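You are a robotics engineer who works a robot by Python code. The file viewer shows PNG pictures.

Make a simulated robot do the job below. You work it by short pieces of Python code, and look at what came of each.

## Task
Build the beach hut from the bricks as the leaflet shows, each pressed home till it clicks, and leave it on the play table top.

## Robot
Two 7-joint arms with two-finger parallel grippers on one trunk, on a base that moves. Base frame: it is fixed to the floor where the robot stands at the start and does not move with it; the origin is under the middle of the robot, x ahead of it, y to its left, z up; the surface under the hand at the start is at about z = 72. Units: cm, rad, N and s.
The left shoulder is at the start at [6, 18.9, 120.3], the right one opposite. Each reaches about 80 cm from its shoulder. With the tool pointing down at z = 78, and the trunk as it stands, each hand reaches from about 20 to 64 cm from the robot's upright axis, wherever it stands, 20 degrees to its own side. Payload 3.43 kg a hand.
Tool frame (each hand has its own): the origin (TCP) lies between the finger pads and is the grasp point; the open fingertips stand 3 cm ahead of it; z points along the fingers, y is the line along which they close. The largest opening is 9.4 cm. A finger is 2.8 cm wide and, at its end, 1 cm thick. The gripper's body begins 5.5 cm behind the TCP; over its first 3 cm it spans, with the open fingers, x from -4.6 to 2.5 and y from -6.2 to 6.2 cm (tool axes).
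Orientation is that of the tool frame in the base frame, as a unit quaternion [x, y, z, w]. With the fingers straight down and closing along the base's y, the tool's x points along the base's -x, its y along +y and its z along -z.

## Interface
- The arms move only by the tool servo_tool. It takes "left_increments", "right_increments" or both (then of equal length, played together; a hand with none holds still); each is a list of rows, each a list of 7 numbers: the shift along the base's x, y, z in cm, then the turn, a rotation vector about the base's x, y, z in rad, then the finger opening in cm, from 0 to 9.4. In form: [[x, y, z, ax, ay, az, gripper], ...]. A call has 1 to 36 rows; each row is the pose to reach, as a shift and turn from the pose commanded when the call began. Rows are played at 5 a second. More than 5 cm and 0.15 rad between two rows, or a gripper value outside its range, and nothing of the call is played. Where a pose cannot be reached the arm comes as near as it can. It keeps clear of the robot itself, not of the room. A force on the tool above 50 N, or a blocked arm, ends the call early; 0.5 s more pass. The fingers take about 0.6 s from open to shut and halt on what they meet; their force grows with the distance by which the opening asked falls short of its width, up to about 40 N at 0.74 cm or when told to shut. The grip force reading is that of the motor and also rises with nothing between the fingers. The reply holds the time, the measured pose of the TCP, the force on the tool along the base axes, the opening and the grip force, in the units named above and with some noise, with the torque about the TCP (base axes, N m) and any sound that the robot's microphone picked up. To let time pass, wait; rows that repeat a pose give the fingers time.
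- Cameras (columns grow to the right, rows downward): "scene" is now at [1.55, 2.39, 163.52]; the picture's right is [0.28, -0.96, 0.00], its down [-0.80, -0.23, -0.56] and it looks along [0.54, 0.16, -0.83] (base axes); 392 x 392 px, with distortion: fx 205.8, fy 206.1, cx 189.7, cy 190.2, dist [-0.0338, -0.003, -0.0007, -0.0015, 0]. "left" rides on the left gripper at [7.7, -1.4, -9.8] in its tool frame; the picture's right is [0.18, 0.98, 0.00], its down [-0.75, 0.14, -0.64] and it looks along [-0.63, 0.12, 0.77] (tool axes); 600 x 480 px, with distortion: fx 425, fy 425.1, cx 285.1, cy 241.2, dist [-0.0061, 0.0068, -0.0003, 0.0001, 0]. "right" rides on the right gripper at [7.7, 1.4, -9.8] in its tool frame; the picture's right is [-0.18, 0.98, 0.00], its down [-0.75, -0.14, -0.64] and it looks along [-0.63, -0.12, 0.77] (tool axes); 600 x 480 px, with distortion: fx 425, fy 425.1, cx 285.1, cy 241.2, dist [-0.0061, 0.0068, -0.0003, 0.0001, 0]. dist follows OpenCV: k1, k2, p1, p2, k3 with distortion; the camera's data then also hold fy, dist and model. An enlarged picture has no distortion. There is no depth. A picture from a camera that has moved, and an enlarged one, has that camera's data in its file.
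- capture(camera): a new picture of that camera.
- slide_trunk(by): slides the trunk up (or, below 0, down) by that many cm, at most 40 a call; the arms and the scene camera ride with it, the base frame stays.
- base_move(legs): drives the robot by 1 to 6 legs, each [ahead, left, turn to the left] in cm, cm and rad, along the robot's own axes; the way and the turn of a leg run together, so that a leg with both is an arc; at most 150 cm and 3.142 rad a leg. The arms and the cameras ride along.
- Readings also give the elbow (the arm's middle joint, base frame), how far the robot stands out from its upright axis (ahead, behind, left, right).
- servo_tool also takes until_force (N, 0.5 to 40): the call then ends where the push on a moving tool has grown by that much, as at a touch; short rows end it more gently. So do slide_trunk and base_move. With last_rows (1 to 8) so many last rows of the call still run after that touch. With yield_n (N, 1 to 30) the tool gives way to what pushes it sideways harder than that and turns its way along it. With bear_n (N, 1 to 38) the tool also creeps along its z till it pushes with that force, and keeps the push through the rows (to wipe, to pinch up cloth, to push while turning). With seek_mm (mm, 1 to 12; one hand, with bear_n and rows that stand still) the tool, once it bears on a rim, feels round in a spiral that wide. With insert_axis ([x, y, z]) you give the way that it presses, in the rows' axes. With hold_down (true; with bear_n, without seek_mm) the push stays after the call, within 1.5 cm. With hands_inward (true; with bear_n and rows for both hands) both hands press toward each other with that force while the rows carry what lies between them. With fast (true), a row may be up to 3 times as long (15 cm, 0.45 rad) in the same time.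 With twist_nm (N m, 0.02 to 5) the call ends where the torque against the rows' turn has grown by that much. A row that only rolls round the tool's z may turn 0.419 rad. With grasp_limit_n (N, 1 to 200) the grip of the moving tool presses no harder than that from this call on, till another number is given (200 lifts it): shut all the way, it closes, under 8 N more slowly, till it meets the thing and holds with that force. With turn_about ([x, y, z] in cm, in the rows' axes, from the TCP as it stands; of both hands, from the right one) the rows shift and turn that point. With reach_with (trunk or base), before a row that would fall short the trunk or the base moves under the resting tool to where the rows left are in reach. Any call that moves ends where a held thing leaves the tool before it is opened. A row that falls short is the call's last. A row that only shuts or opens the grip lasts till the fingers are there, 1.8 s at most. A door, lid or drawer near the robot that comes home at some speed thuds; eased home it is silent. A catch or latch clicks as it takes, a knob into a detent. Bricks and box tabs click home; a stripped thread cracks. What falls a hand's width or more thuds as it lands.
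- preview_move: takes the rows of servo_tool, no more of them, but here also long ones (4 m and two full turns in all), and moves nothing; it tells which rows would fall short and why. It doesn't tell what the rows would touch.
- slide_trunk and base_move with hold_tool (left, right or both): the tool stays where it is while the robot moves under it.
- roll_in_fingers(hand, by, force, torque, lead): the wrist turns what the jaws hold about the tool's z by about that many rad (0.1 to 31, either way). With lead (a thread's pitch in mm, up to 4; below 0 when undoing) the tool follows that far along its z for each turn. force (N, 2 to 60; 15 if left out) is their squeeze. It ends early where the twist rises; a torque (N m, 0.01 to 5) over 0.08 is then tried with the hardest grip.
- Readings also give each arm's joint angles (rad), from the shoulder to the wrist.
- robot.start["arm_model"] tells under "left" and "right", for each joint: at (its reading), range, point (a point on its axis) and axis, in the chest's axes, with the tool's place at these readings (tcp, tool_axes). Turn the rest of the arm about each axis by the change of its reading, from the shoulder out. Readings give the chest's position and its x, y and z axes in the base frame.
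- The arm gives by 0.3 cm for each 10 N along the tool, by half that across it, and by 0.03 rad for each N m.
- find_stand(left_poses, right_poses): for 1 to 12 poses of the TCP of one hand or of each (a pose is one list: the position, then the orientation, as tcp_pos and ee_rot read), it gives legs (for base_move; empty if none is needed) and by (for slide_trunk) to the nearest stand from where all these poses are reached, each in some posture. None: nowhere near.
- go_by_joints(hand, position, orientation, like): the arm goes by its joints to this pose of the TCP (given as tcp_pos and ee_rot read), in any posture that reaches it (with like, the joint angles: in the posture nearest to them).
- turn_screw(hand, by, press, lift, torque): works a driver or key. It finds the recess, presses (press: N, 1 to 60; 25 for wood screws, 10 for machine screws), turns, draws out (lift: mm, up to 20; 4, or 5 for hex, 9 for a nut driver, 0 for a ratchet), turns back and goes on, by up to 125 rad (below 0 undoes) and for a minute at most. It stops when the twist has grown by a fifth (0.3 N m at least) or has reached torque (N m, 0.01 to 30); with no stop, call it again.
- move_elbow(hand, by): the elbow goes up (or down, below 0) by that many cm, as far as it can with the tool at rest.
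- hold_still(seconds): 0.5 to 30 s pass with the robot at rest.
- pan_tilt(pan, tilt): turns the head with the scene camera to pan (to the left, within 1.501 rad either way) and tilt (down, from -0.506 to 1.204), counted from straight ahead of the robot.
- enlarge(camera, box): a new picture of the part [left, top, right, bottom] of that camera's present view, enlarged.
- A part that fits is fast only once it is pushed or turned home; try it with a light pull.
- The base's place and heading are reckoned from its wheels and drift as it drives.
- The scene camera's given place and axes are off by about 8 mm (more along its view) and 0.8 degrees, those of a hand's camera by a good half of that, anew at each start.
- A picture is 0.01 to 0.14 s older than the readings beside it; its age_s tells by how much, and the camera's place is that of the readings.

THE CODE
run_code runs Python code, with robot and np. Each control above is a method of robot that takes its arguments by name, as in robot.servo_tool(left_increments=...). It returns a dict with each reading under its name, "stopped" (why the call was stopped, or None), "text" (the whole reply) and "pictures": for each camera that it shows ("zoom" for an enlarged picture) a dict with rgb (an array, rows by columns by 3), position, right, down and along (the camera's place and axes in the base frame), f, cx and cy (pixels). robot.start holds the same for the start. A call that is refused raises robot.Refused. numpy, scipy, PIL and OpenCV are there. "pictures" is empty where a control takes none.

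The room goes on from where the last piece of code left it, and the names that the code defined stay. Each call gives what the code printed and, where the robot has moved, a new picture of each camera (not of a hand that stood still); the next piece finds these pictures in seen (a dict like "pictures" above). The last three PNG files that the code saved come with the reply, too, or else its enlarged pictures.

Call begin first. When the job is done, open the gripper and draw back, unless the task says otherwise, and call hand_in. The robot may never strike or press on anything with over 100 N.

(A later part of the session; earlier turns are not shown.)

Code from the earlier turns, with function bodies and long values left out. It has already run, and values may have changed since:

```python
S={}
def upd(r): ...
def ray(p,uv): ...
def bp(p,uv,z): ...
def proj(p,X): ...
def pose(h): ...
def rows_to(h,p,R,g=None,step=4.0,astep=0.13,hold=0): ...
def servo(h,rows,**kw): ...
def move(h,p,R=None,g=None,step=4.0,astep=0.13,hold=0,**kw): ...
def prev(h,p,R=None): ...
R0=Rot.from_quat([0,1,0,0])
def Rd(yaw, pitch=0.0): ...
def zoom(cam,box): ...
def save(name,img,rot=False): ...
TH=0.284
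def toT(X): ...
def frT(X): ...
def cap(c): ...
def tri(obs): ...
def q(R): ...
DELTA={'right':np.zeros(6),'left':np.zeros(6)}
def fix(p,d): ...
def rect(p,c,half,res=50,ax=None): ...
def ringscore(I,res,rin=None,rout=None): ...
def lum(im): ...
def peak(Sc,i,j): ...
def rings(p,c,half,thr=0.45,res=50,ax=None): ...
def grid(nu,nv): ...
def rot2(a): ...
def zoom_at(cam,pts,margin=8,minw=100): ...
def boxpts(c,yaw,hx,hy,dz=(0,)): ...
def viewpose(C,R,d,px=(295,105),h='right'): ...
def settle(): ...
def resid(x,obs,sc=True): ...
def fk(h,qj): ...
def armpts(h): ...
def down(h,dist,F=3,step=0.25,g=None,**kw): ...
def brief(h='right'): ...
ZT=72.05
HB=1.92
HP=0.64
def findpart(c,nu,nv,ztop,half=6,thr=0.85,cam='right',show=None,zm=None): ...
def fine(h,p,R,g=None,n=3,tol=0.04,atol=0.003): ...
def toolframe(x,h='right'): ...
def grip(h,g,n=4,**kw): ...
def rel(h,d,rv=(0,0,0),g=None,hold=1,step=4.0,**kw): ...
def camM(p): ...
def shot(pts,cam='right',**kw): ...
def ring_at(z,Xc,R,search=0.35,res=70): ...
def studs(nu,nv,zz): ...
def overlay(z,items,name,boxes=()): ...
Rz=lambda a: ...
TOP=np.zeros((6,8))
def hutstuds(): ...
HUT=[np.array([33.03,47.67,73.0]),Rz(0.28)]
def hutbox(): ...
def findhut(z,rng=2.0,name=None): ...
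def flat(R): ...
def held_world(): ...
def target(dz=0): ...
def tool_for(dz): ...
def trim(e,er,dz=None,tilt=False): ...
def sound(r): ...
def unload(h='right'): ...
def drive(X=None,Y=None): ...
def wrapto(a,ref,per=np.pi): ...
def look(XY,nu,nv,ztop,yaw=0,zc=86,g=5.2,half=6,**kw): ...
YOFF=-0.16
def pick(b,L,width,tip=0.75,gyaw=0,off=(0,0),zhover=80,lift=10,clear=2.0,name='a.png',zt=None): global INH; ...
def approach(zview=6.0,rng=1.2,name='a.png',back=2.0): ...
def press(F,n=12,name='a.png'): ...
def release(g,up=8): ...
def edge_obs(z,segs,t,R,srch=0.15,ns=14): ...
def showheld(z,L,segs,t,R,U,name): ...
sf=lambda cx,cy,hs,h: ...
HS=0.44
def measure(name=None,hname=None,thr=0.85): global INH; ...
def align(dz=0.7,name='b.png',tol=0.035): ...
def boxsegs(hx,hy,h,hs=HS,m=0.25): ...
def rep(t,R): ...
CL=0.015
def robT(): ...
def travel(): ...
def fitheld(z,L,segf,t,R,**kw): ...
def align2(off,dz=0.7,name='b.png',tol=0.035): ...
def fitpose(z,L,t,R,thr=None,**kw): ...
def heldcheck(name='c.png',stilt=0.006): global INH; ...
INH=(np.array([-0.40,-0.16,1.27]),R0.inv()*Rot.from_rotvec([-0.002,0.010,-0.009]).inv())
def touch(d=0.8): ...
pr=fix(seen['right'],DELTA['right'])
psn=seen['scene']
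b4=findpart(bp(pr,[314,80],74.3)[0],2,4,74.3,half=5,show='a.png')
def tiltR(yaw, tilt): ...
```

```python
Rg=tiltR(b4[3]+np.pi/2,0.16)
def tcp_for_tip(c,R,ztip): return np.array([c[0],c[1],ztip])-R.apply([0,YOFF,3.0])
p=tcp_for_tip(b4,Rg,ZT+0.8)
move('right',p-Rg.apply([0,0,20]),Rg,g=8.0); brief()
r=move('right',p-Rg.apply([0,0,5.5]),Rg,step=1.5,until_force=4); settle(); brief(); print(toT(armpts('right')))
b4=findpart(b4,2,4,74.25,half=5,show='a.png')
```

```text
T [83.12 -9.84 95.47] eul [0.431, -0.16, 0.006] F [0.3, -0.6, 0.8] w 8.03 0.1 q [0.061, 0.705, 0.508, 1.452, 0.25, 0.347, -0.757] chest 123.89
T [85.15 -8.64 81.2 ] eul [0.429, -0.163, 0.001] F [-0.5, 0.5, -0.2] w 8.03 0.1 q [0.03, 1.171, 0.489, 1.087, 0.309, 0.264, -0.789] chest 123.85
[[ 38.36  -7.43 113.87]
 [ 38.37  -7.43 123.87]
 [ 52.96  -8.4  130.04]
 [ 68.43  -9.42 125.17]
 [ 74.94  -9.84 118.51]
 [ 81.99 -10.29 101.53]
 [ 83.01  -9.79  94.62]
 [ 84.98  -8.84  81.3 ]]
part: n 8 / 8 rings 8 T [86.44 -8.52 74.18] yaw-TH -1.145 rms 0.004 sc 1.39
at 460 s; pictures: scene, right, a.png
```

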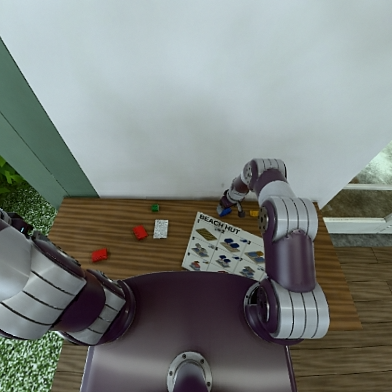

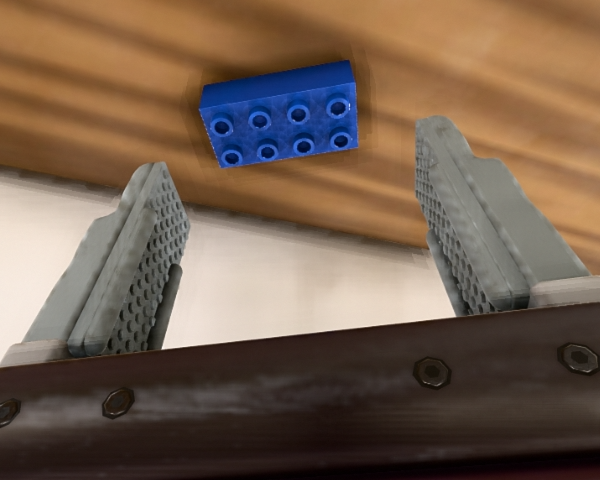

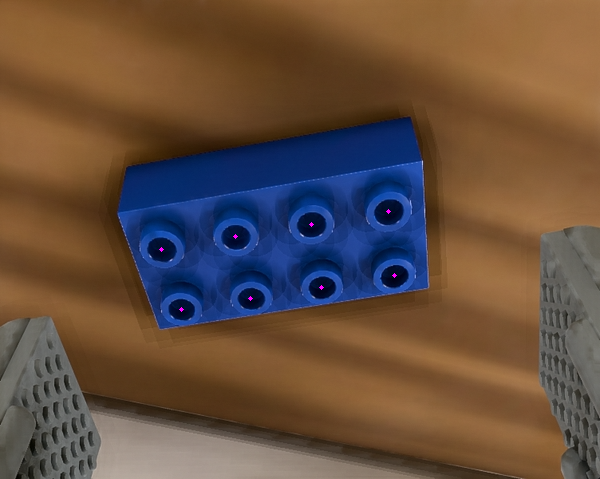

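```python
upd(robot.slide_trunk(by=-7,hold_tool='right')); brief()
p=tcp_for_tip(b4,Rg,ZT+0.8)
move('right',p-Rg.apply([0,0,3.0]),Rg,step=1.0,hold=1,until_force=4)
r=move('right',p,Rg,step=0.6,hold=2,until_force=4); assert not r['stopped']; settle(); brief()
b4=findpart(b4,2,4,74.25,half=5); print(toolframe(b4))
grip('right',6.6,3); grip('right',0,4); brief()
rel('right',[0,0,1.5],step=0.5,hold=0); r=rel('right',frT([-6,-2.5,0]),step=1.5); settle(); brief()
save('a.png',cap('right')['rgb'])
r=down('right',2.2,F=3,step=0.12); settle(); brief()
```

```text
T [85.14 -8.64 81.21] eul [0.429, -0.163, 0.001] F [-0.7, 0.9, 0.3] w 8.03 0.1 q [0.03, 0.965, 0.483, 1.258, 0.271, 0.3, -0.749] chest 117.08
T [85.9  -8.55 75.85] eul [0.427, -0.156, -0.0] F [-0.1, -1.1, -1.0] w 8.03 0.0 q [0.024, 1.161, 0.45, 1.108, 0.255, 0.291, -0.726] chest 117.08
part: n 8 / 8 rings 8 T [86.52 -8.66 74.08] yaw-TH -1.147 rms 0.007 sc 1.23
[-0.23 -0.35  1.82]
T [85.91 -8.51 75.86] eul [0.428, -0.163, -0.003] F [-0.5, -0.2, 1.0] w 6.26 39.8 q [0.023, 1.157, 0.456, 1.11, 0.258, 0.283, -0.73] chest 117.08
T [ 79.92 -11.09  77.26] eul [0.428, -0.161, -0.004] F [-0.7, 0.6, -0.3] w 6.26 39.9 q [0.098, 0.894, 0.74, 1.229, 0.522, 0.162, -1.072] chest 117.08
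STOPPED: stopped in row 16 (right hand): the force on the tool changed by as much as was asked; the commanded pose now lies on the row's line, as far along as the tool got
T [ 80.02 -11.13  75.85] eul [0.428, -0.161, -0.004] F [0.5, -0.1, -0.3] w 6.26 40.0 q [0.098, 0.939, 0.75, 1.178, 0.534, 0.159, -1.086] chest 117.08
at 475 s; pictures: scene, right, left, a.png
```

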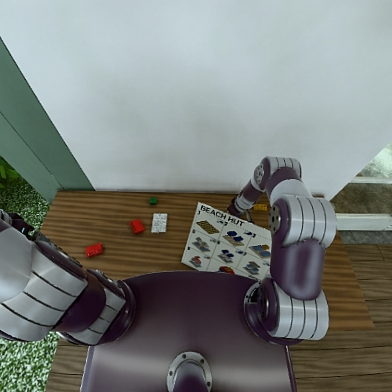

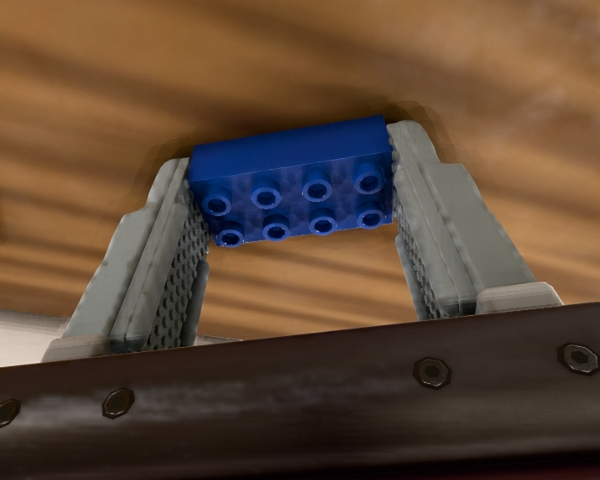

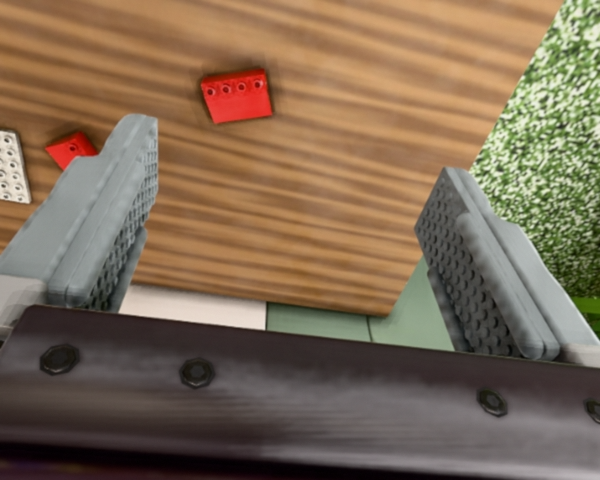

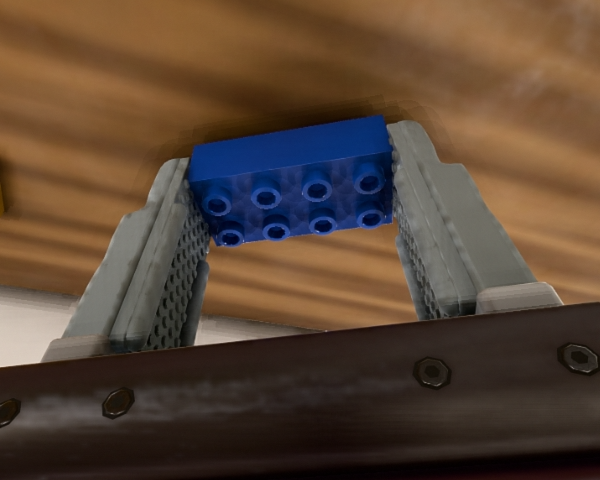

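```python
grip('right',8.0,4); rel('right',-Rg.apply([0,0,4.5]),step=1.5)
c=frT([80.6,-11.2,81]); move('right',c,Rd(b4[3]+np.pi/2)); brief()
r=move('right',c,Rd(b4[3]),g=5.2); settle(); brief()
b=findpart(c,2,4,74.25,half=5,show='a.png'); b[3]=wrapto(b[3],b4[3])
pick(b,studs(2,4,0),3.18,tip=0.75,lift=10,name='c.png'); print(toT(armpts('right')))
```

```text
T [ 80.49 -11.48  80.82] eul [0.427, 0.003, 0.003] F [0.5, 0.3, 0.7] w 8.02 0.1 q [0.066, 0.967, 0.428, 1.379, 0.0, 0.37, -0.529] chest 117.08
T [ 80.68 -11.23  81.06] eul [-1.146, -0.005, -0.006] F [-0.6, 0.0, -0.5] w 5.24 0.1 q [0.054, 0.96, 0.442, 1.361, -0.021, 0.38, 1.075] chest 117.08
part: n 8 / 8 rings 8 T [ 80.41 -10.72  74.09] yaw-TH -1.140 rms 0.003 sc 1.42
fit n 8/8 rms 0.002 max 0.005 minsc 1.26
T [ 80.64 -10.69  75.59] eul [-1.138, -0.003, -0.001] F [-0.2, 0.6, 0.9] w 5.24 0.0 q [0.045, 1.121, 0.442, 1.244, -0.014, 0.333, 1.07] chest 117.08
fit n 8/8 rms 0.003 max 0.004 minsc 1.18
before grip [ 0.04 -0.22  1.52]
T [ 80.6  -10.71  75.63] eul [-1.138, -0.004, -0.005] F [0.4, -0.7, 0.3] w 3.01 39.7 q [0.045, 1.121, 0.442, 1.246, -0.017, 0.335, 1.073] chest 117.08
fit n 8/8 rms 0.003 max 0.007 minsc 1.02
inhand [-0.   -0.17  1.57] [-0.012, 0.013, -0.005] 3.01
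[[ 38.38  -7.33 107.1 ]
 [ 38.39  -7.33 117.1 ]
 [ 50.04  -8.25 127.85]
 [ 66.17  -9.51 129.28]
 [ 72.92 -10.03 122.88]
 [ 80.61 -10.61 106.18]
 [ 80.6  -10.65  99.18]
 [ 80.58 -10.72  85.68]]
at 492 s; pictures: scene, right, a.png, c.png
```

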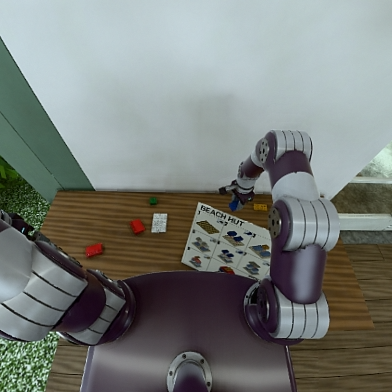

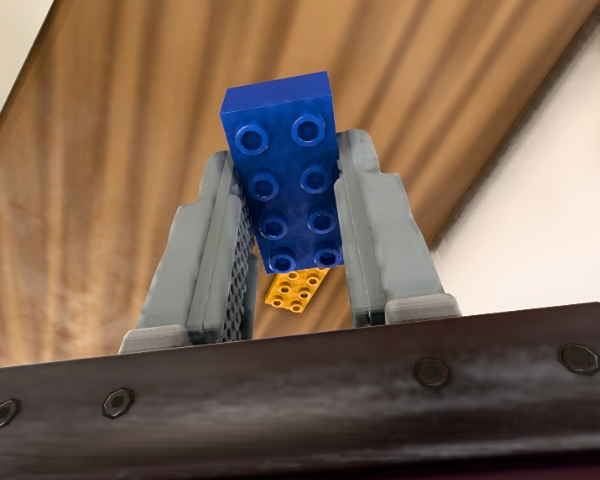

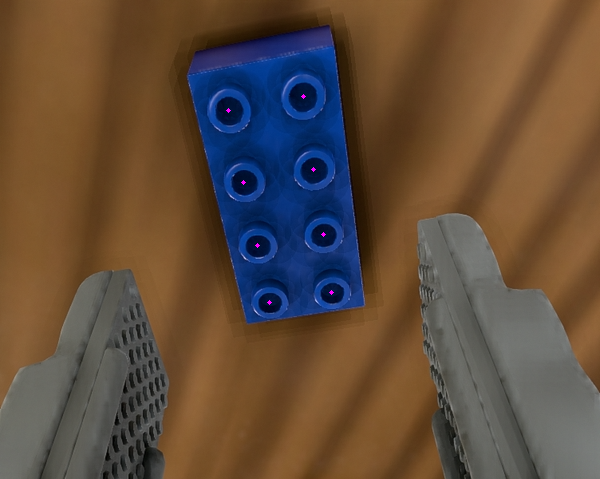

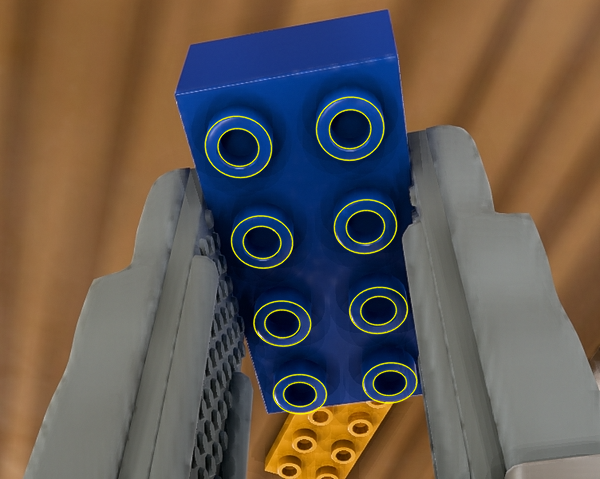

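```python
upd(robot.slide_trunk(by=7))
move('right',frT([78,-9,112]),Rd(TH-1.14)); move('right',frT([72,-8,113]),Rd(TH-0.04)); brief()
drive(X=-1.5); travel_z=lambda: move('right',frT(robT()+[33,-19,S['chest position'][2]-10.3]),Rd(TH-0.04)); travel_z(); brief()
drive(X=-1,Y=42); upd(robot.slide_trunk(by=106-S['chest position'][2])); brief(); brief('left')
JOB=dict(at=[0,-3.2,3*HB],yaw=0,L=studs(2,4,0),h=HB,segs=boxsegs(3.2-CL,1.6-CL,HB,HS),ringonly=True,sz=0.2)
settle(); z=shot(hutbox(),margin=25); findhut(z,rng=3,name='a.png')
```

```text
T [ 71.92  -8.07 112.84] eul [-0.041, 0.003, 0.004] F [-0.8, -0.4, 0.7] w 3.01 39.9 q [-0.007, 0.175, 0.339, 1.932, 0.005, 0.7, 0.009] chest 124.2
robot T [-1.42 12.12] hd 0.237 []
T [ 31.35  -6.86 114.05] eul [-0.043, -0.0, 0.002] F [-0.4, 0.1, -0.6] w 3.01 40.2 q [-0.058, -0.028, 0.363, 2.142, 0.003, 0.661, 0.056] chest 124.04
robot T [-1.09 41.63] hd 0.242 []
T [31.76 22.62 96.03] eul [-0.047, -0.0, 0.002] F [-0.5, 0.5, -1.2] w 3.01 40.1 q [-0.058, -0.028, 0.37, 2.142, 0.003, 0.656, 0.056] chest 106.17
T [22.24 84.72 95.79] eul [-0.039, 0.006, 0.003] F [-0.2, 0.1, 0.8] w 9.39 0.1 q [1.033, 0.028, 0.377, 2.063, -0.007, 0.674, -1.021] chest 106.17
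hut match 34.8 of 48, shift [ 0.56 -0.33] turn -0.015 next 22.9
fit n 34/48 rms 0.005 max 0.017 minsc 0.97
hut T [46.96 36.06 73.09] [-0.0712, -0.0048, 0.0078]
at 506 s; pictures: scene, right, left, a.png
```

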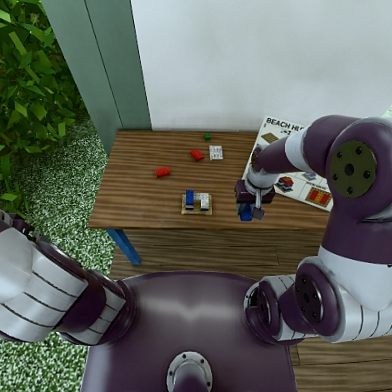

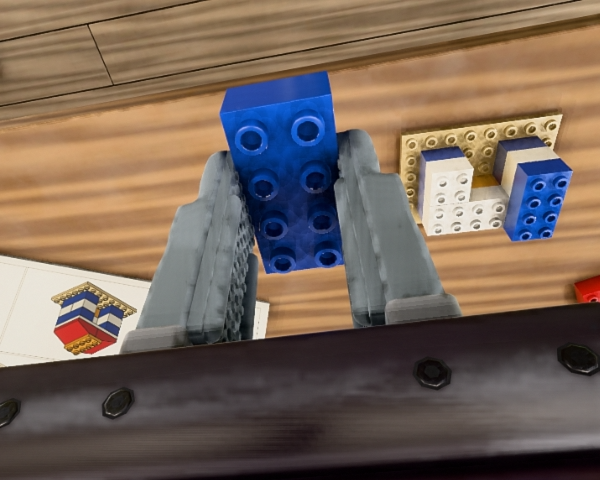

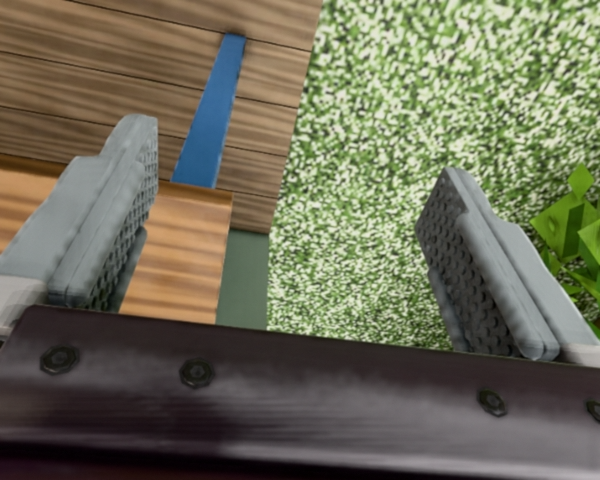

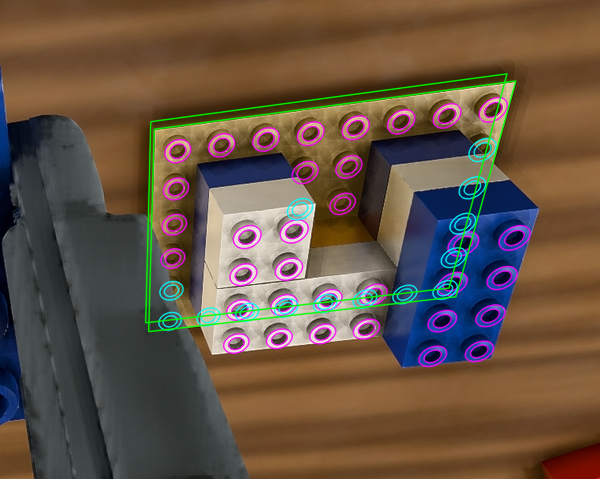

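```python
p,R=tool_for(7); move('right',p,R); e,er=align(dz=0.62,tol=0.045)
e,er=touch()
if np.hypot(e[0],e[1])<0.08 and e[2]<0.39:
    r,e,er=press(15,6); assert np.hypot(e[0],e[1])<0.1 and e[2]<0.36
    r,e,er=press(34,12,name='b.png')
```

```text
fit n 8/8 rms 0.003 max 0.006 minsc 0.97
fit n 14/48 rms 0.005 max 0.016 minsc 1.02
err [-0.039, 0.317, 2.946] rot [0.0093, -0.0131, 0.0041] inhand [-0.0, -0.17, 1.57] hut [47.03, 35.74, 72.93] [-0.071, -0.002, 0.008]
fit n 8/8 rms 0.003 max 0.007 minsc 1.02
fit n 16/48 rms 0.005 max 0.020 minsc 0.91
err [0.008, -0.129, 1.089] rot [0.006, -0.01, -0.0046] inhand [-0.01, -0.17, 1.57] hut [47.11, 35.78, 72.89] [-0.071, -0.004, 0.007]
fit n 8/8 rms 0.004 max 0.007 minsc 0.98
fit n 16/48 rms 0.006 max 0.023 minsc 0.97
err [-0.052, 0.054, 0.576] rot [0.0056, -0.0062, 0.0017] inhand [-0.01, -0.17, 1.57] hut [46.91, 35.76, 72.84] [-0.073, -0.006, 0.006]
fit n 8/8 rms 0.004 max 0.007 minsc 1.02
fit n 16/48 rms 0.008 max 0.034 minsc 0.85
err [0.032, -0.071, 0.593] rot [0.005, -0.0071, 0.0011] inhand [-0.0, -0.17, 1.57] hut [46.96, 35.79, 72.95] [-0.072, -0.005, 0.006]
fit n 8/8 rms 0.003 max 0.006 minsc 1.02
fit n 16/48 rms 0.006 max 0.021 minsc 0.97
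err [-0.091, 0.012, 0.707] rot [0.0057, -0.0063, 0.002] inhand [-0.0, -0.17, 1.57] hut [47.02, 35.76, 72.82] [-0.072, -0.005, 0.007]
fit n 8/8 rms 0.004 max 0.009 minsc 0.96
fit n 15/48 rms 0.005 max 0.019 minsc 0.99
err [-0.007, -0.012, 0.513] rot [0.0043, -0.0077, 0.001] inhand [-0.01, -0.17, 1.58] hut [46.99, 35.73, 73.0] [-0.072, -0.005, 0.009]
T [46.68 32.76 80.78] eul [-0.08, -0.002, -0.0] F [1.2, 0.1, 0.5] w 3.01 40.0 q [-0.288, 0.723, 0.377, 1.473, 0.0, 0.567, 0.319] chest 106.25
STOPPED: stopped in row 6 (right hand): the force on the tool changed by as much as was asked; the commanded pose now lies on the row's line, as far along as the tool got
fit n 8/8 rms 0.003 max 0.007 minsc 1.00
fit n 18/48 rms 0.007 max 0.025 minsc 0.86
err [-0.049, -0.07, 0.405] rot [0.0068, -0.0058, 0.0031] inhand [-0.0, -0.17, 1.57] hut [46.93, 35.77, 72.85] [-0.076, -0.006, 0.006]
at 518 s; pictures: scene, right, b.png
```

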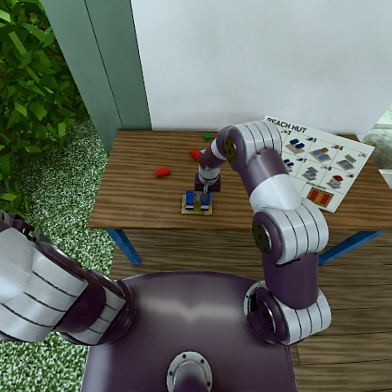

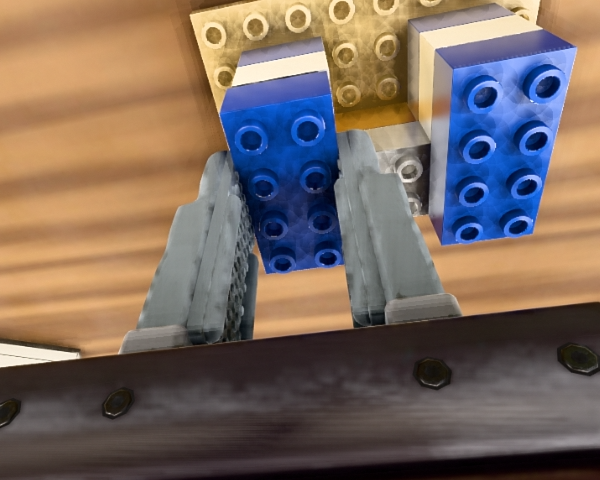

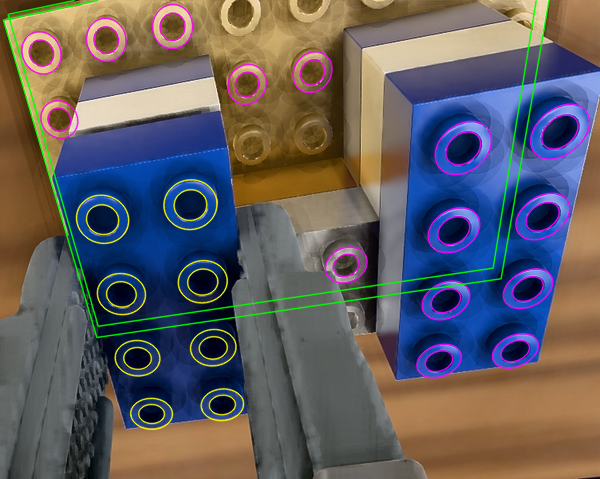

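```python
def seat(tries=5,F=6,lim=0.37,bias=(0,0,0)):
    e,er=measure()
    for i in range(tries):
        if e[2]-bias[2]<lim: return True,e,er
        ee=e-np.array(bias)
        d=-flat(HUT[1]).apply([ee[0],ee[1],0]); rel('right',d*0.9+[0,0,0.08],(0,0,-er[2] if abs(er[2])>0.006 else 0),hold=2)
        r=down('right',0.5,F=4,step=0.05); settle(); e,er=measure()
    return e[2]-bias[2]<lim,e,er
ok,e,er=seat(); print(ok)
if ok:
    r,e,er=press(15,6); assert np.hypot(e[0],e[1])<0.1 and e[2]<0.36
    r,e,er=press(34,12,name='b.png')
```

```text
fit n 8/8 rms 0.003 max 0.008 minsc 1.00
fit n 16/48 rms 0.007 max 0.022 minsc 0.94
err [-0.051, -0.069, 0.407] rot [0.0064, -0.0059, 0.0025] inhand [-0.0, -0.17, 1.57] hut [46.93, 35.77, 72.85] [-0.075, -0.005, 0.006]
STOPPED: stopped in row 8 (right hand): the force on the tool changed by as much as was asked; the commanded pose now lies on the row's line, as far along as the tool got
fit n 8/8 rms 0.003 max 0.008 minsc 1.00
fit n 17/48 rms 0.007 max 0.026 minsc 0.85
err [-0.015, 0.059, 0.403] rot [0.0066, -0.0065, 0.0036] inhand [-0.0, -0.17, 1.57] hut [46.95, 35.7, 72.86] [-0.074, -0.005, 0.005]
STOPPED: stopped in row 7 (right hand): the force on the tool changed by as much as was asked; the commanded pose now lies on the row's line, as far along as the tool got
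fit n 8/8 rms 0.004 max 0.008 minsc 1.00
fit n 15/48 rms 0.005 max 0.017 minsc 0.98
err [0.047, 0.002, 0.312] rot [0.0047, -0.0091, 0.0004] inhand [-0.0, -0.17, 1.57] hut [46.86, 35.77, 72.91] [-0.071, -0.004, 0.006]
True
press 15 []
T [46.73 32.7  80.43] eul [-0.078, -0.004, -0.0] F [-1.2, -1.1, 13.9] w 3.01 40.1 q [-0.286, 0.731, 0.38, 1.466, -0.002, 0.56, 0.319] chest 106.31
fit n 8/8 rms 0.003 max 0.007 minsc 1.00
fit n 16/48 rms 0.007 max 0.024 minsc 0.86
err [0.058, 0.004, 0.248] rot [0.0062, -0.0112, 0.0025] inhand [-0.01, -0.17, 1.57] hut [47.01, 35.64, 72.88] [-0.073, -0.006, 0.007]
press 34 ['heard: click']
T [46.79 32.76 80.11] eul [-0.078, -0.006, -0.001] F [-3.2, -4.1, 32.6] w 3.01 39.8 q [-0.286, 0.745, 0.38, 1.454, -0.002, 0.56, 0.318] chest 106.26
fit n 8/8 rms 0.003 max 0.007 minsc 1.00
fit n 16/48 rms 0.005 max 0.017 minsc 0.86
err [0.058, 0.006, -0.041] rot [0.0034, -0.0129, 0.0009] inhand [-0.0, -0.17, 1.57] hut [47.0, 35.75, 72.92] [-0.07, -0.004, 0.008]
at 528 s; pictures: scene, right, a.png, b.png
```

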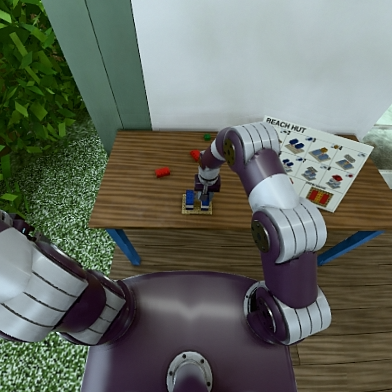

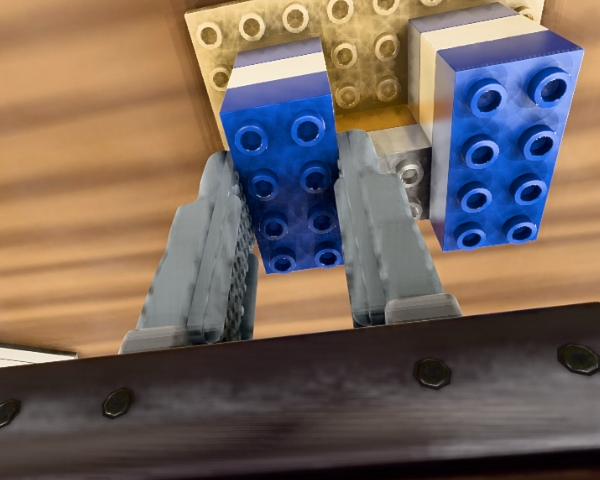

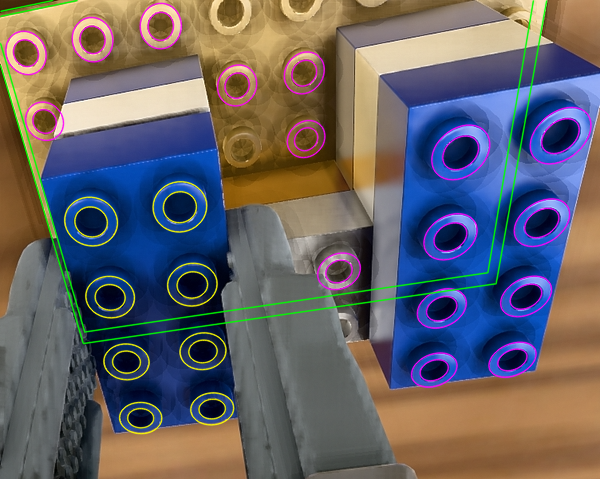

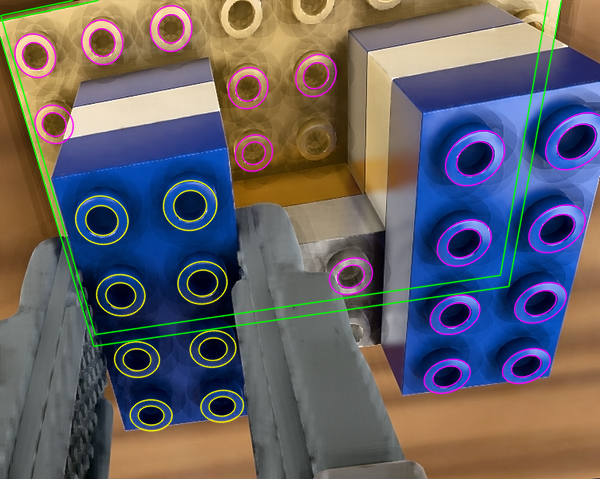

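```python
assert 'click' in r['text']
release(4.4,up=11); TOP[1:5,1:3]=3*HB
move('right',frT([44,30,93]),Rd(TH-0.04))
drive(X=28,Y=41); brief()
b=look([77.5,25],4,6,72.9,yaw=-0.04,half=8,zc=87,g=8.0)
```

```text
unloaded 4.88
robot T [27.6  40.72] hd 0.235 []
T [72.85 29.22 93.12] eul [-0.043, 0.006, -0.001] F [-0.1, -0.2, 0.5] w 4.4 0.0 q [-0.237, 0.398, 0.318, 1.649, 0.002, 0.778, 0.232] chest 106.15
T [75.54 24.89 86.97] eul [-0.045, -0.004, -0.002] F [-0.2, -0.2, 0.7] w 8.05 0.0 q [-0.127, 0.56, 0.358, 1.553, -0.003, 0.665, 0.127] chest 106.15
part: n 24 / 24 rings 24 T [78.01 23.83 72.84] yaw-TH -0.054 rms 0.005 sc 1.28
at 541 s; pictures: scene, right, left, a.png
```

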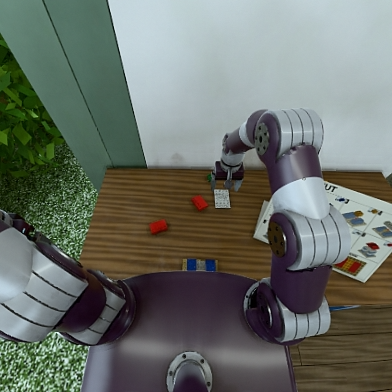

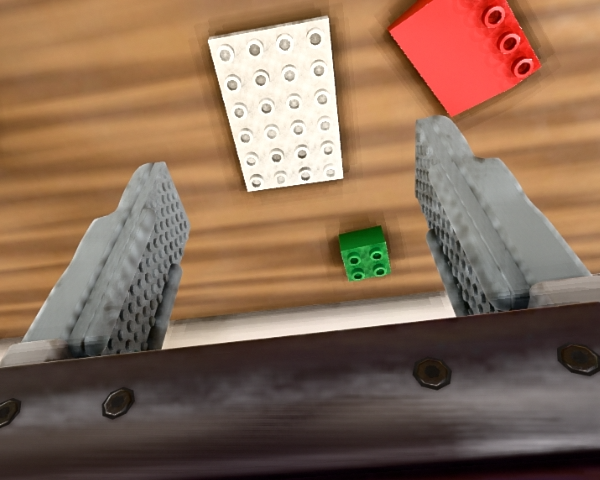

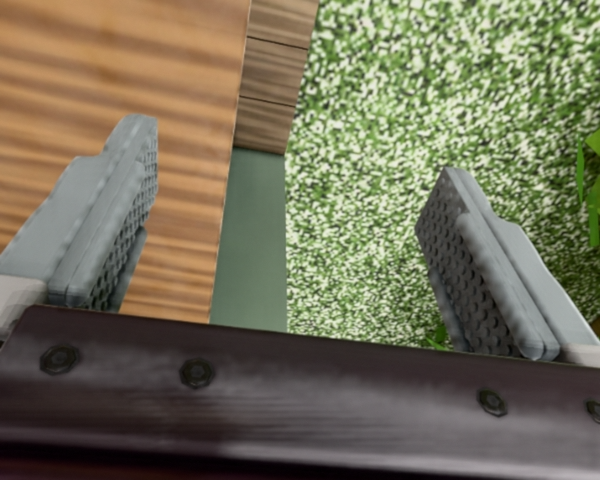

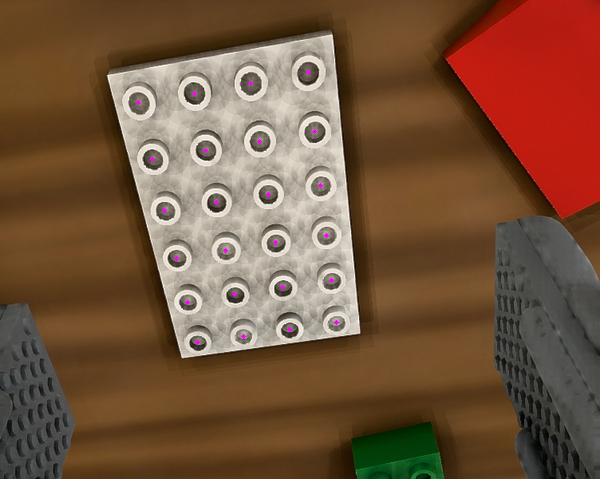

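```python
def pickflat(b,L,width,off=(0,0),gyaw=0,clear=1.4,lift=12,name='c.png',up=0.03,h=HP):
    global INH
    t,Rp=np.array(b[:3]),Rz(b[3])
    def aim(zz):
        R=Rd(Rp.as_euler('ZYX')[0]+gyaw); p=t+flat(Rp).apply([off[0],off[1],0])-R.apply([0,YOFF,0]); p[2]=zz; return p,R
    pts=lambda: np.concatenate([t+Rp.apply(L+d) for d in ([.9,.9,0],[-.9,-.9,0],[.9,-.9,0],[-.9,.9,0])])
    p,R=aim(79); move('right',p,R,g=width+clear,step=2.5); move('right',p,R,hold=2); settle()
    z=shot(pts()); t,Rp,ok=fitpose(z,L,t,Rp,sz=0.1,stilt=0.005,search=0.6); assert ok.sum()>=4
    p,R=aim(76.6); r=move('right',p,R,step=0.8,hold=1,until_force=4); assert not r['stopped']; settle()
    z=shot(pts()); t,Rp,ok=fitpose(z,L,t,Rp,sz=0.1,stilt=0.005); p,R=aim(76.2); move('right',p,R,hold=2)
    r=down('right',1.8,F=3,step=0.08); settle(); brief()
    z=shot(pts()); t,Rp,ok=fitpose(z,L,t,Rp,sz=0.1,stilt=0.005); print('before grip',z['Rt'].inv().apply(t-z['pt']))
    return t,Rp
def closeflat(t,Rp,L,width,lift=12,name='c.png'):
    global INH
    pts=lambda: np.concatenate([t+Rp.apply(L+d) for d in ([.9,.9,0],[-.9,-.9,0],[.9,-.9,0],[-.9,.9,0])])
    grip('right',width+0.25,3); grip('right',0,4); brief()
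    p0,R0_=pose('right'); INH=(R0_.inv().apply(t-p0),R0_.inv()*Rp)
    r=rel('right',[0,0,1.5],step=0.5,hold=1); settle()
    t,Rp=held_world(); z=shot(pts(),margin=15); t,Rp,ok=fitpose(z,L,t,Rp,sz=0.3,stilt=0.03,search=0.5)
    INH=(z['Rt'].inv().apply(t-z['pt']),z['Rt'].inv()*Rp); print('inhand',INH[0],np.round((Rp.inv()*z['Rt']*R0.inv()).as_rotvec(),3).tolist(),S['right_gripper_width'])
    overlay(z,[(L,t,Rp,(255,255,0))],name)
L=studs(4,6,0)
t,Rp=pickflat(b,L,6.37,off=(-0.5,0))
```

```text
fit n 24/24 rms 0.002 max 0.005 minsc 1.08
fit n 24/24 rms 0.003 max 0.008 minsc 1.07
STOPPED: stopped in row 18 (right hand): the force on the tool changed by as much as was asked; the commanded pose now lies on the row's line, as far along as the tool got
T [77.5  23.71 74.98] eul [-0.049, 0.002, 0.0] F [-0.2, -0.6, -0.5] w 7.74 0.1 q [-0.094, 0.88, 0.405, 1.347, 0.003, 0.51, 0.093] chest 106.15
fit n 24/24 rms 0.003 max 0.011 minsc 0.94
before grip [-0.5   0.06  2.15]
at 551 s; pictures: scene, right, 1156_zoom.png, 1160_zoom.png, 1165_zoom.png
```

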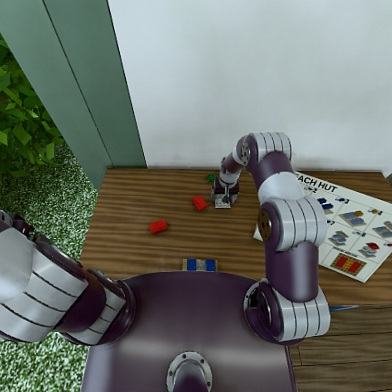

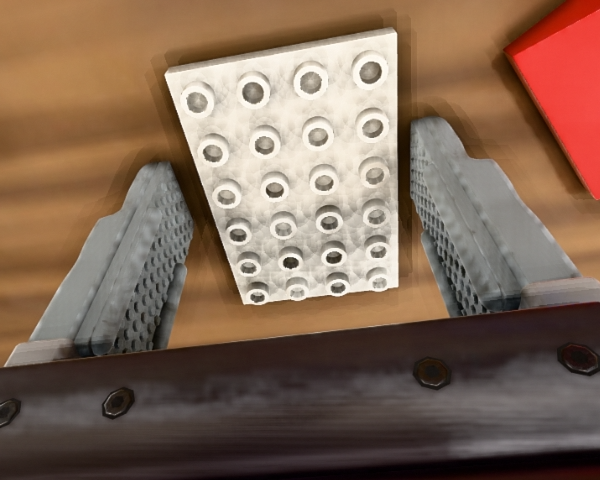

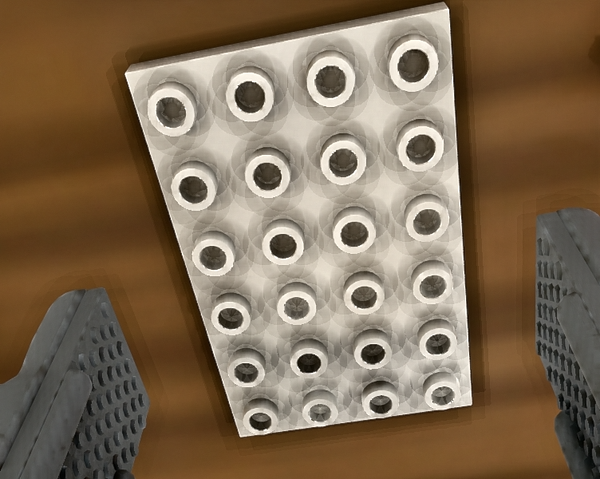

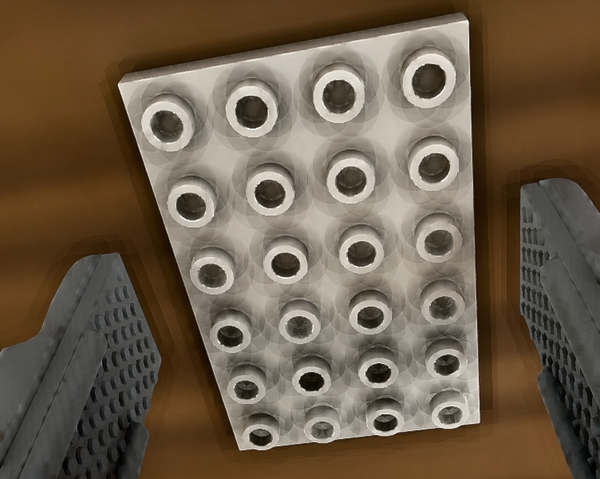

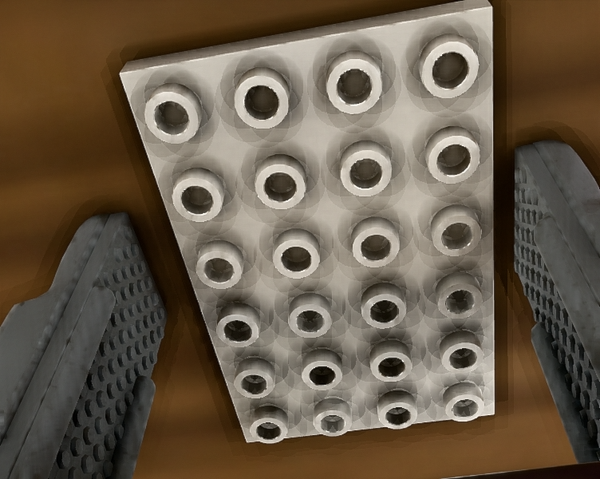

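```python
closeflat(t,Rp,L,6.37)
```

```text
T [77.47 23.75 74.99] eul [-0.055, 0.006, -0.001] F [0.8, 0.3, 0.3] w 6.27 39.9 q [-0.096, 0.881, 0.403, 1.344, 0.0, 0.517, 0.103] chest 106.15
fit n 24/24 rms 0.005 max 0.017 minsc 0.89
inhand [-0.53 -0.16  2.14] [-0.008, 0.012, -0.01] 6.27
at 554 s; pictures: scene, right, c.png
```

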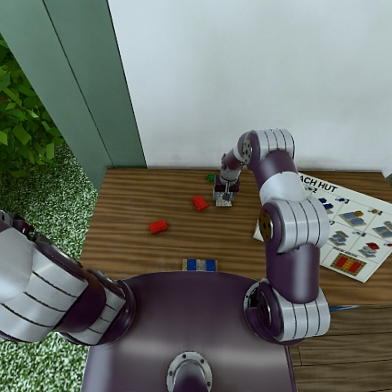

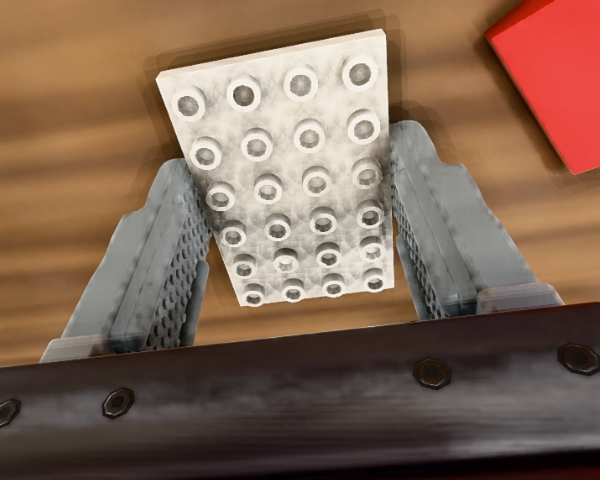

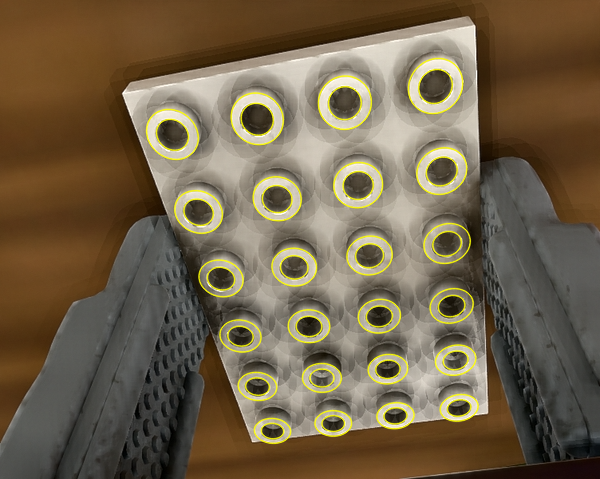

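```python
move('right',frT([72,25,92]),Rd(TH-0.05),step=3)
drive(X=-1,Y=42); travel_z(); settle()
JOB=dict(at=[0,0,3*HB+HP],yaw=-np.pi/2,L=studs(4,6,0),h=HP,segs=boxsegs(4.8-CL,3.2-CL,HP,HS),ringonly=True,sz=0.2)
p,R=tool_for(12); move('right',p+R.apply([9,0,0]),R); settle(); brief()
```

```text
robot T [-1.03 42.17] hd 0.235 []
T [47.92 45.47 93.42] eul [-1.648, 0.001, 0.007] F [-0.7, 0.0, -0.7] w 6.27 40.0 q [-0.522, 0.726, 0.126, 1.309, -0.003, 0.974, 2.122] chest 106.35
at 565 s; pictures: scene, right, left
```

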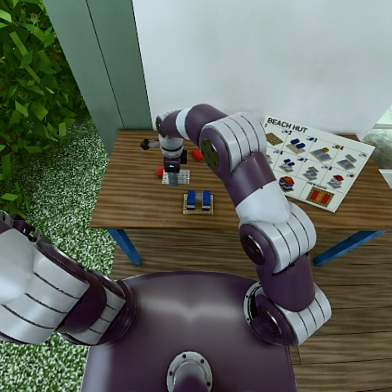

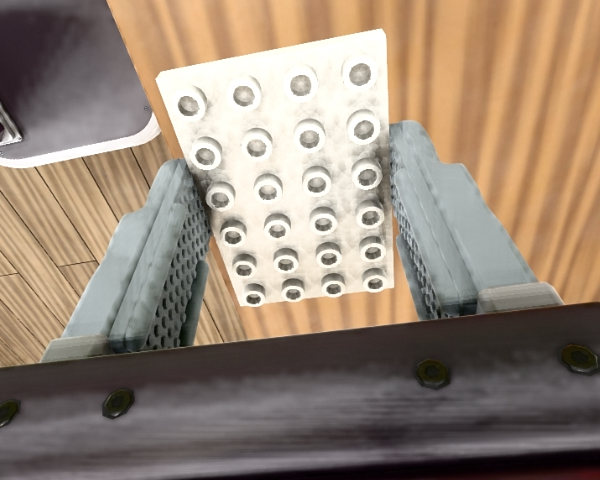

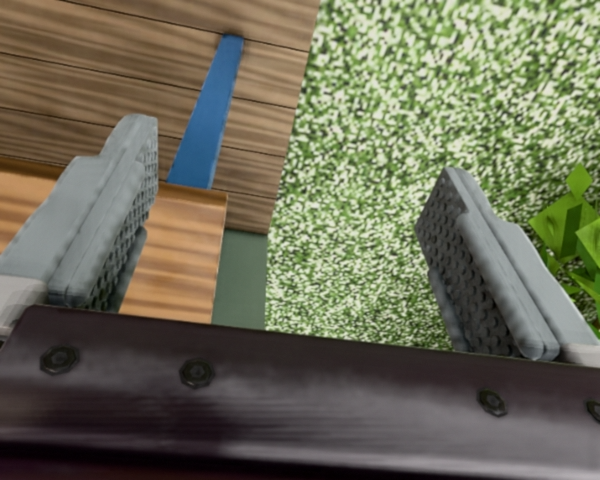

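```python
p,R=tool_for(5); move('right',p+R.apply([2.0,-7.5,0]),R); settle(); brief()
z=shot(hutbox(),margin=15); findhut(z,rng=2,name='a.png')
```

```text
T [40.16 38.88 86.69] eul [-1.658, -0.008, -0.006] F [0.4, -0.6, -0.7] w 6.27 40.0 q [-0.463, 0.545, 0.286, 1.747, -0.003, 0.572, 2.073] chest 106.48
hut match 12.9 of 48, shift [-0.22  0.26] turn 0.000 next 9.0
fit n 13/48 rms 0.003 max 0.008 minsc 1.06
hut T [46.88 35.97 72.9 ] [-0.0733, -0.0058, -0.0071]
at 567 s; pictures: scene, right, a.png
```

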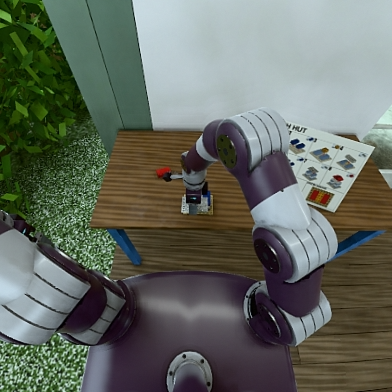

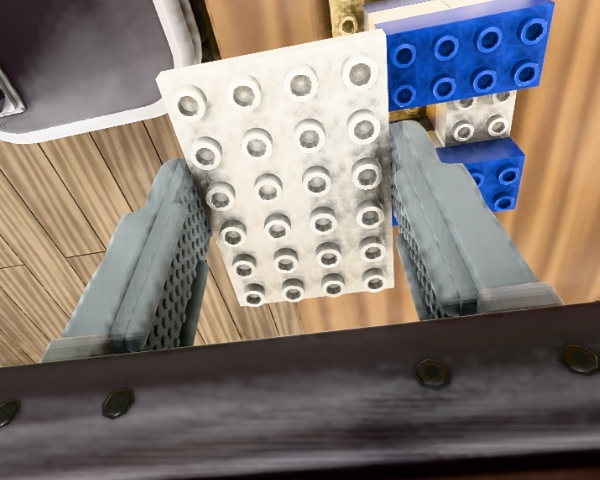

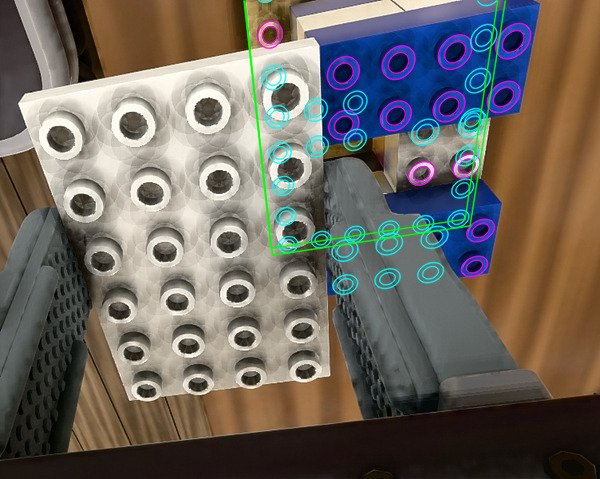

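```python
def heldrings():
    global INH
    th,Rh=held_world(); L=JOB['L']; zh=shot(np.concatenate([th+Rh.apply(L+d) for d in ([.8,.8,0],[-.8,-.8,0],[.8,-.8,0],[-.8,.8,0])]),margin=5)
    t1,R1,ok=fitpose(zh,L,zh['pt']+zh['Rt'].apply(INH[0]),zh['Rt']*INH[1],sz=0.2,stilt=0.02)
    INH=(zh['Rt'].inv().apply(t1-zh['pt']),zh['Rt'].inv()*R1); print('inhand',np.round(INH[0],3).tolist(),np.round((R0*INH[1]).as_rotvec(),4).tolist())
heldrings()
p,R=tool_for(1.6); move('right',p+R.apply([0,-4,0]),R,step=1.5); settle(); z=shot(hutbox(),margin=15)
HUT[0],HUT[1],ok=fitpose(z,hutstuds(),HUT[0],flat(HUT[1]),sz=0.3,stilt=0.008); print(toT(HUT[0]),HUT[1].as_euler('ZYX')[0]-TH)
overlay(z,[(hutstuds()[ok],HUT[0],HUT[1],(255,0,255))],'a.png')
p,R=tool_for(1.3); move('right',p,R,step=1.0,hold=1); p,R=tool_for(0.8); move('right',p,R,step=0.25,hold=1,until_force=3); settle(); brief()
z=shot(HUT[0]+HUT[1].apply([[-3.4,4.8,5.3],[3.4,4.8,5.3],[0,3,6.4]]),margin=20); save('b.png',z['rgb'])
th,Rh=held_world(); zs=zoom_at('scene',hutbox(),margin=3,minw=50); save('c.png',zs['rgb'])
```

```text
fit n 24/24 rms 0.003 max 0.007 minsc 0.96
inhand [-0.532, -0.16, 2.141] [0.0073, -0.0112, 0.0101]
fit n 6/48 rms 0.002 max 0.004 minsc 1.09
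[46.9  35.87 72.93] -0.07414818081980379
T [47.22 36.41 82.33] eul [-1.658, 0.004, 0.002] F [-0.3, -0.3, 0.1] w 6.27 39.4 q [-0.346, 0.789, 0.246, 1.487, 0.012, 0.614, 1.944] chest 106.48
at 571 s; pictures: scene, right, a.png, b.png, c.png
```

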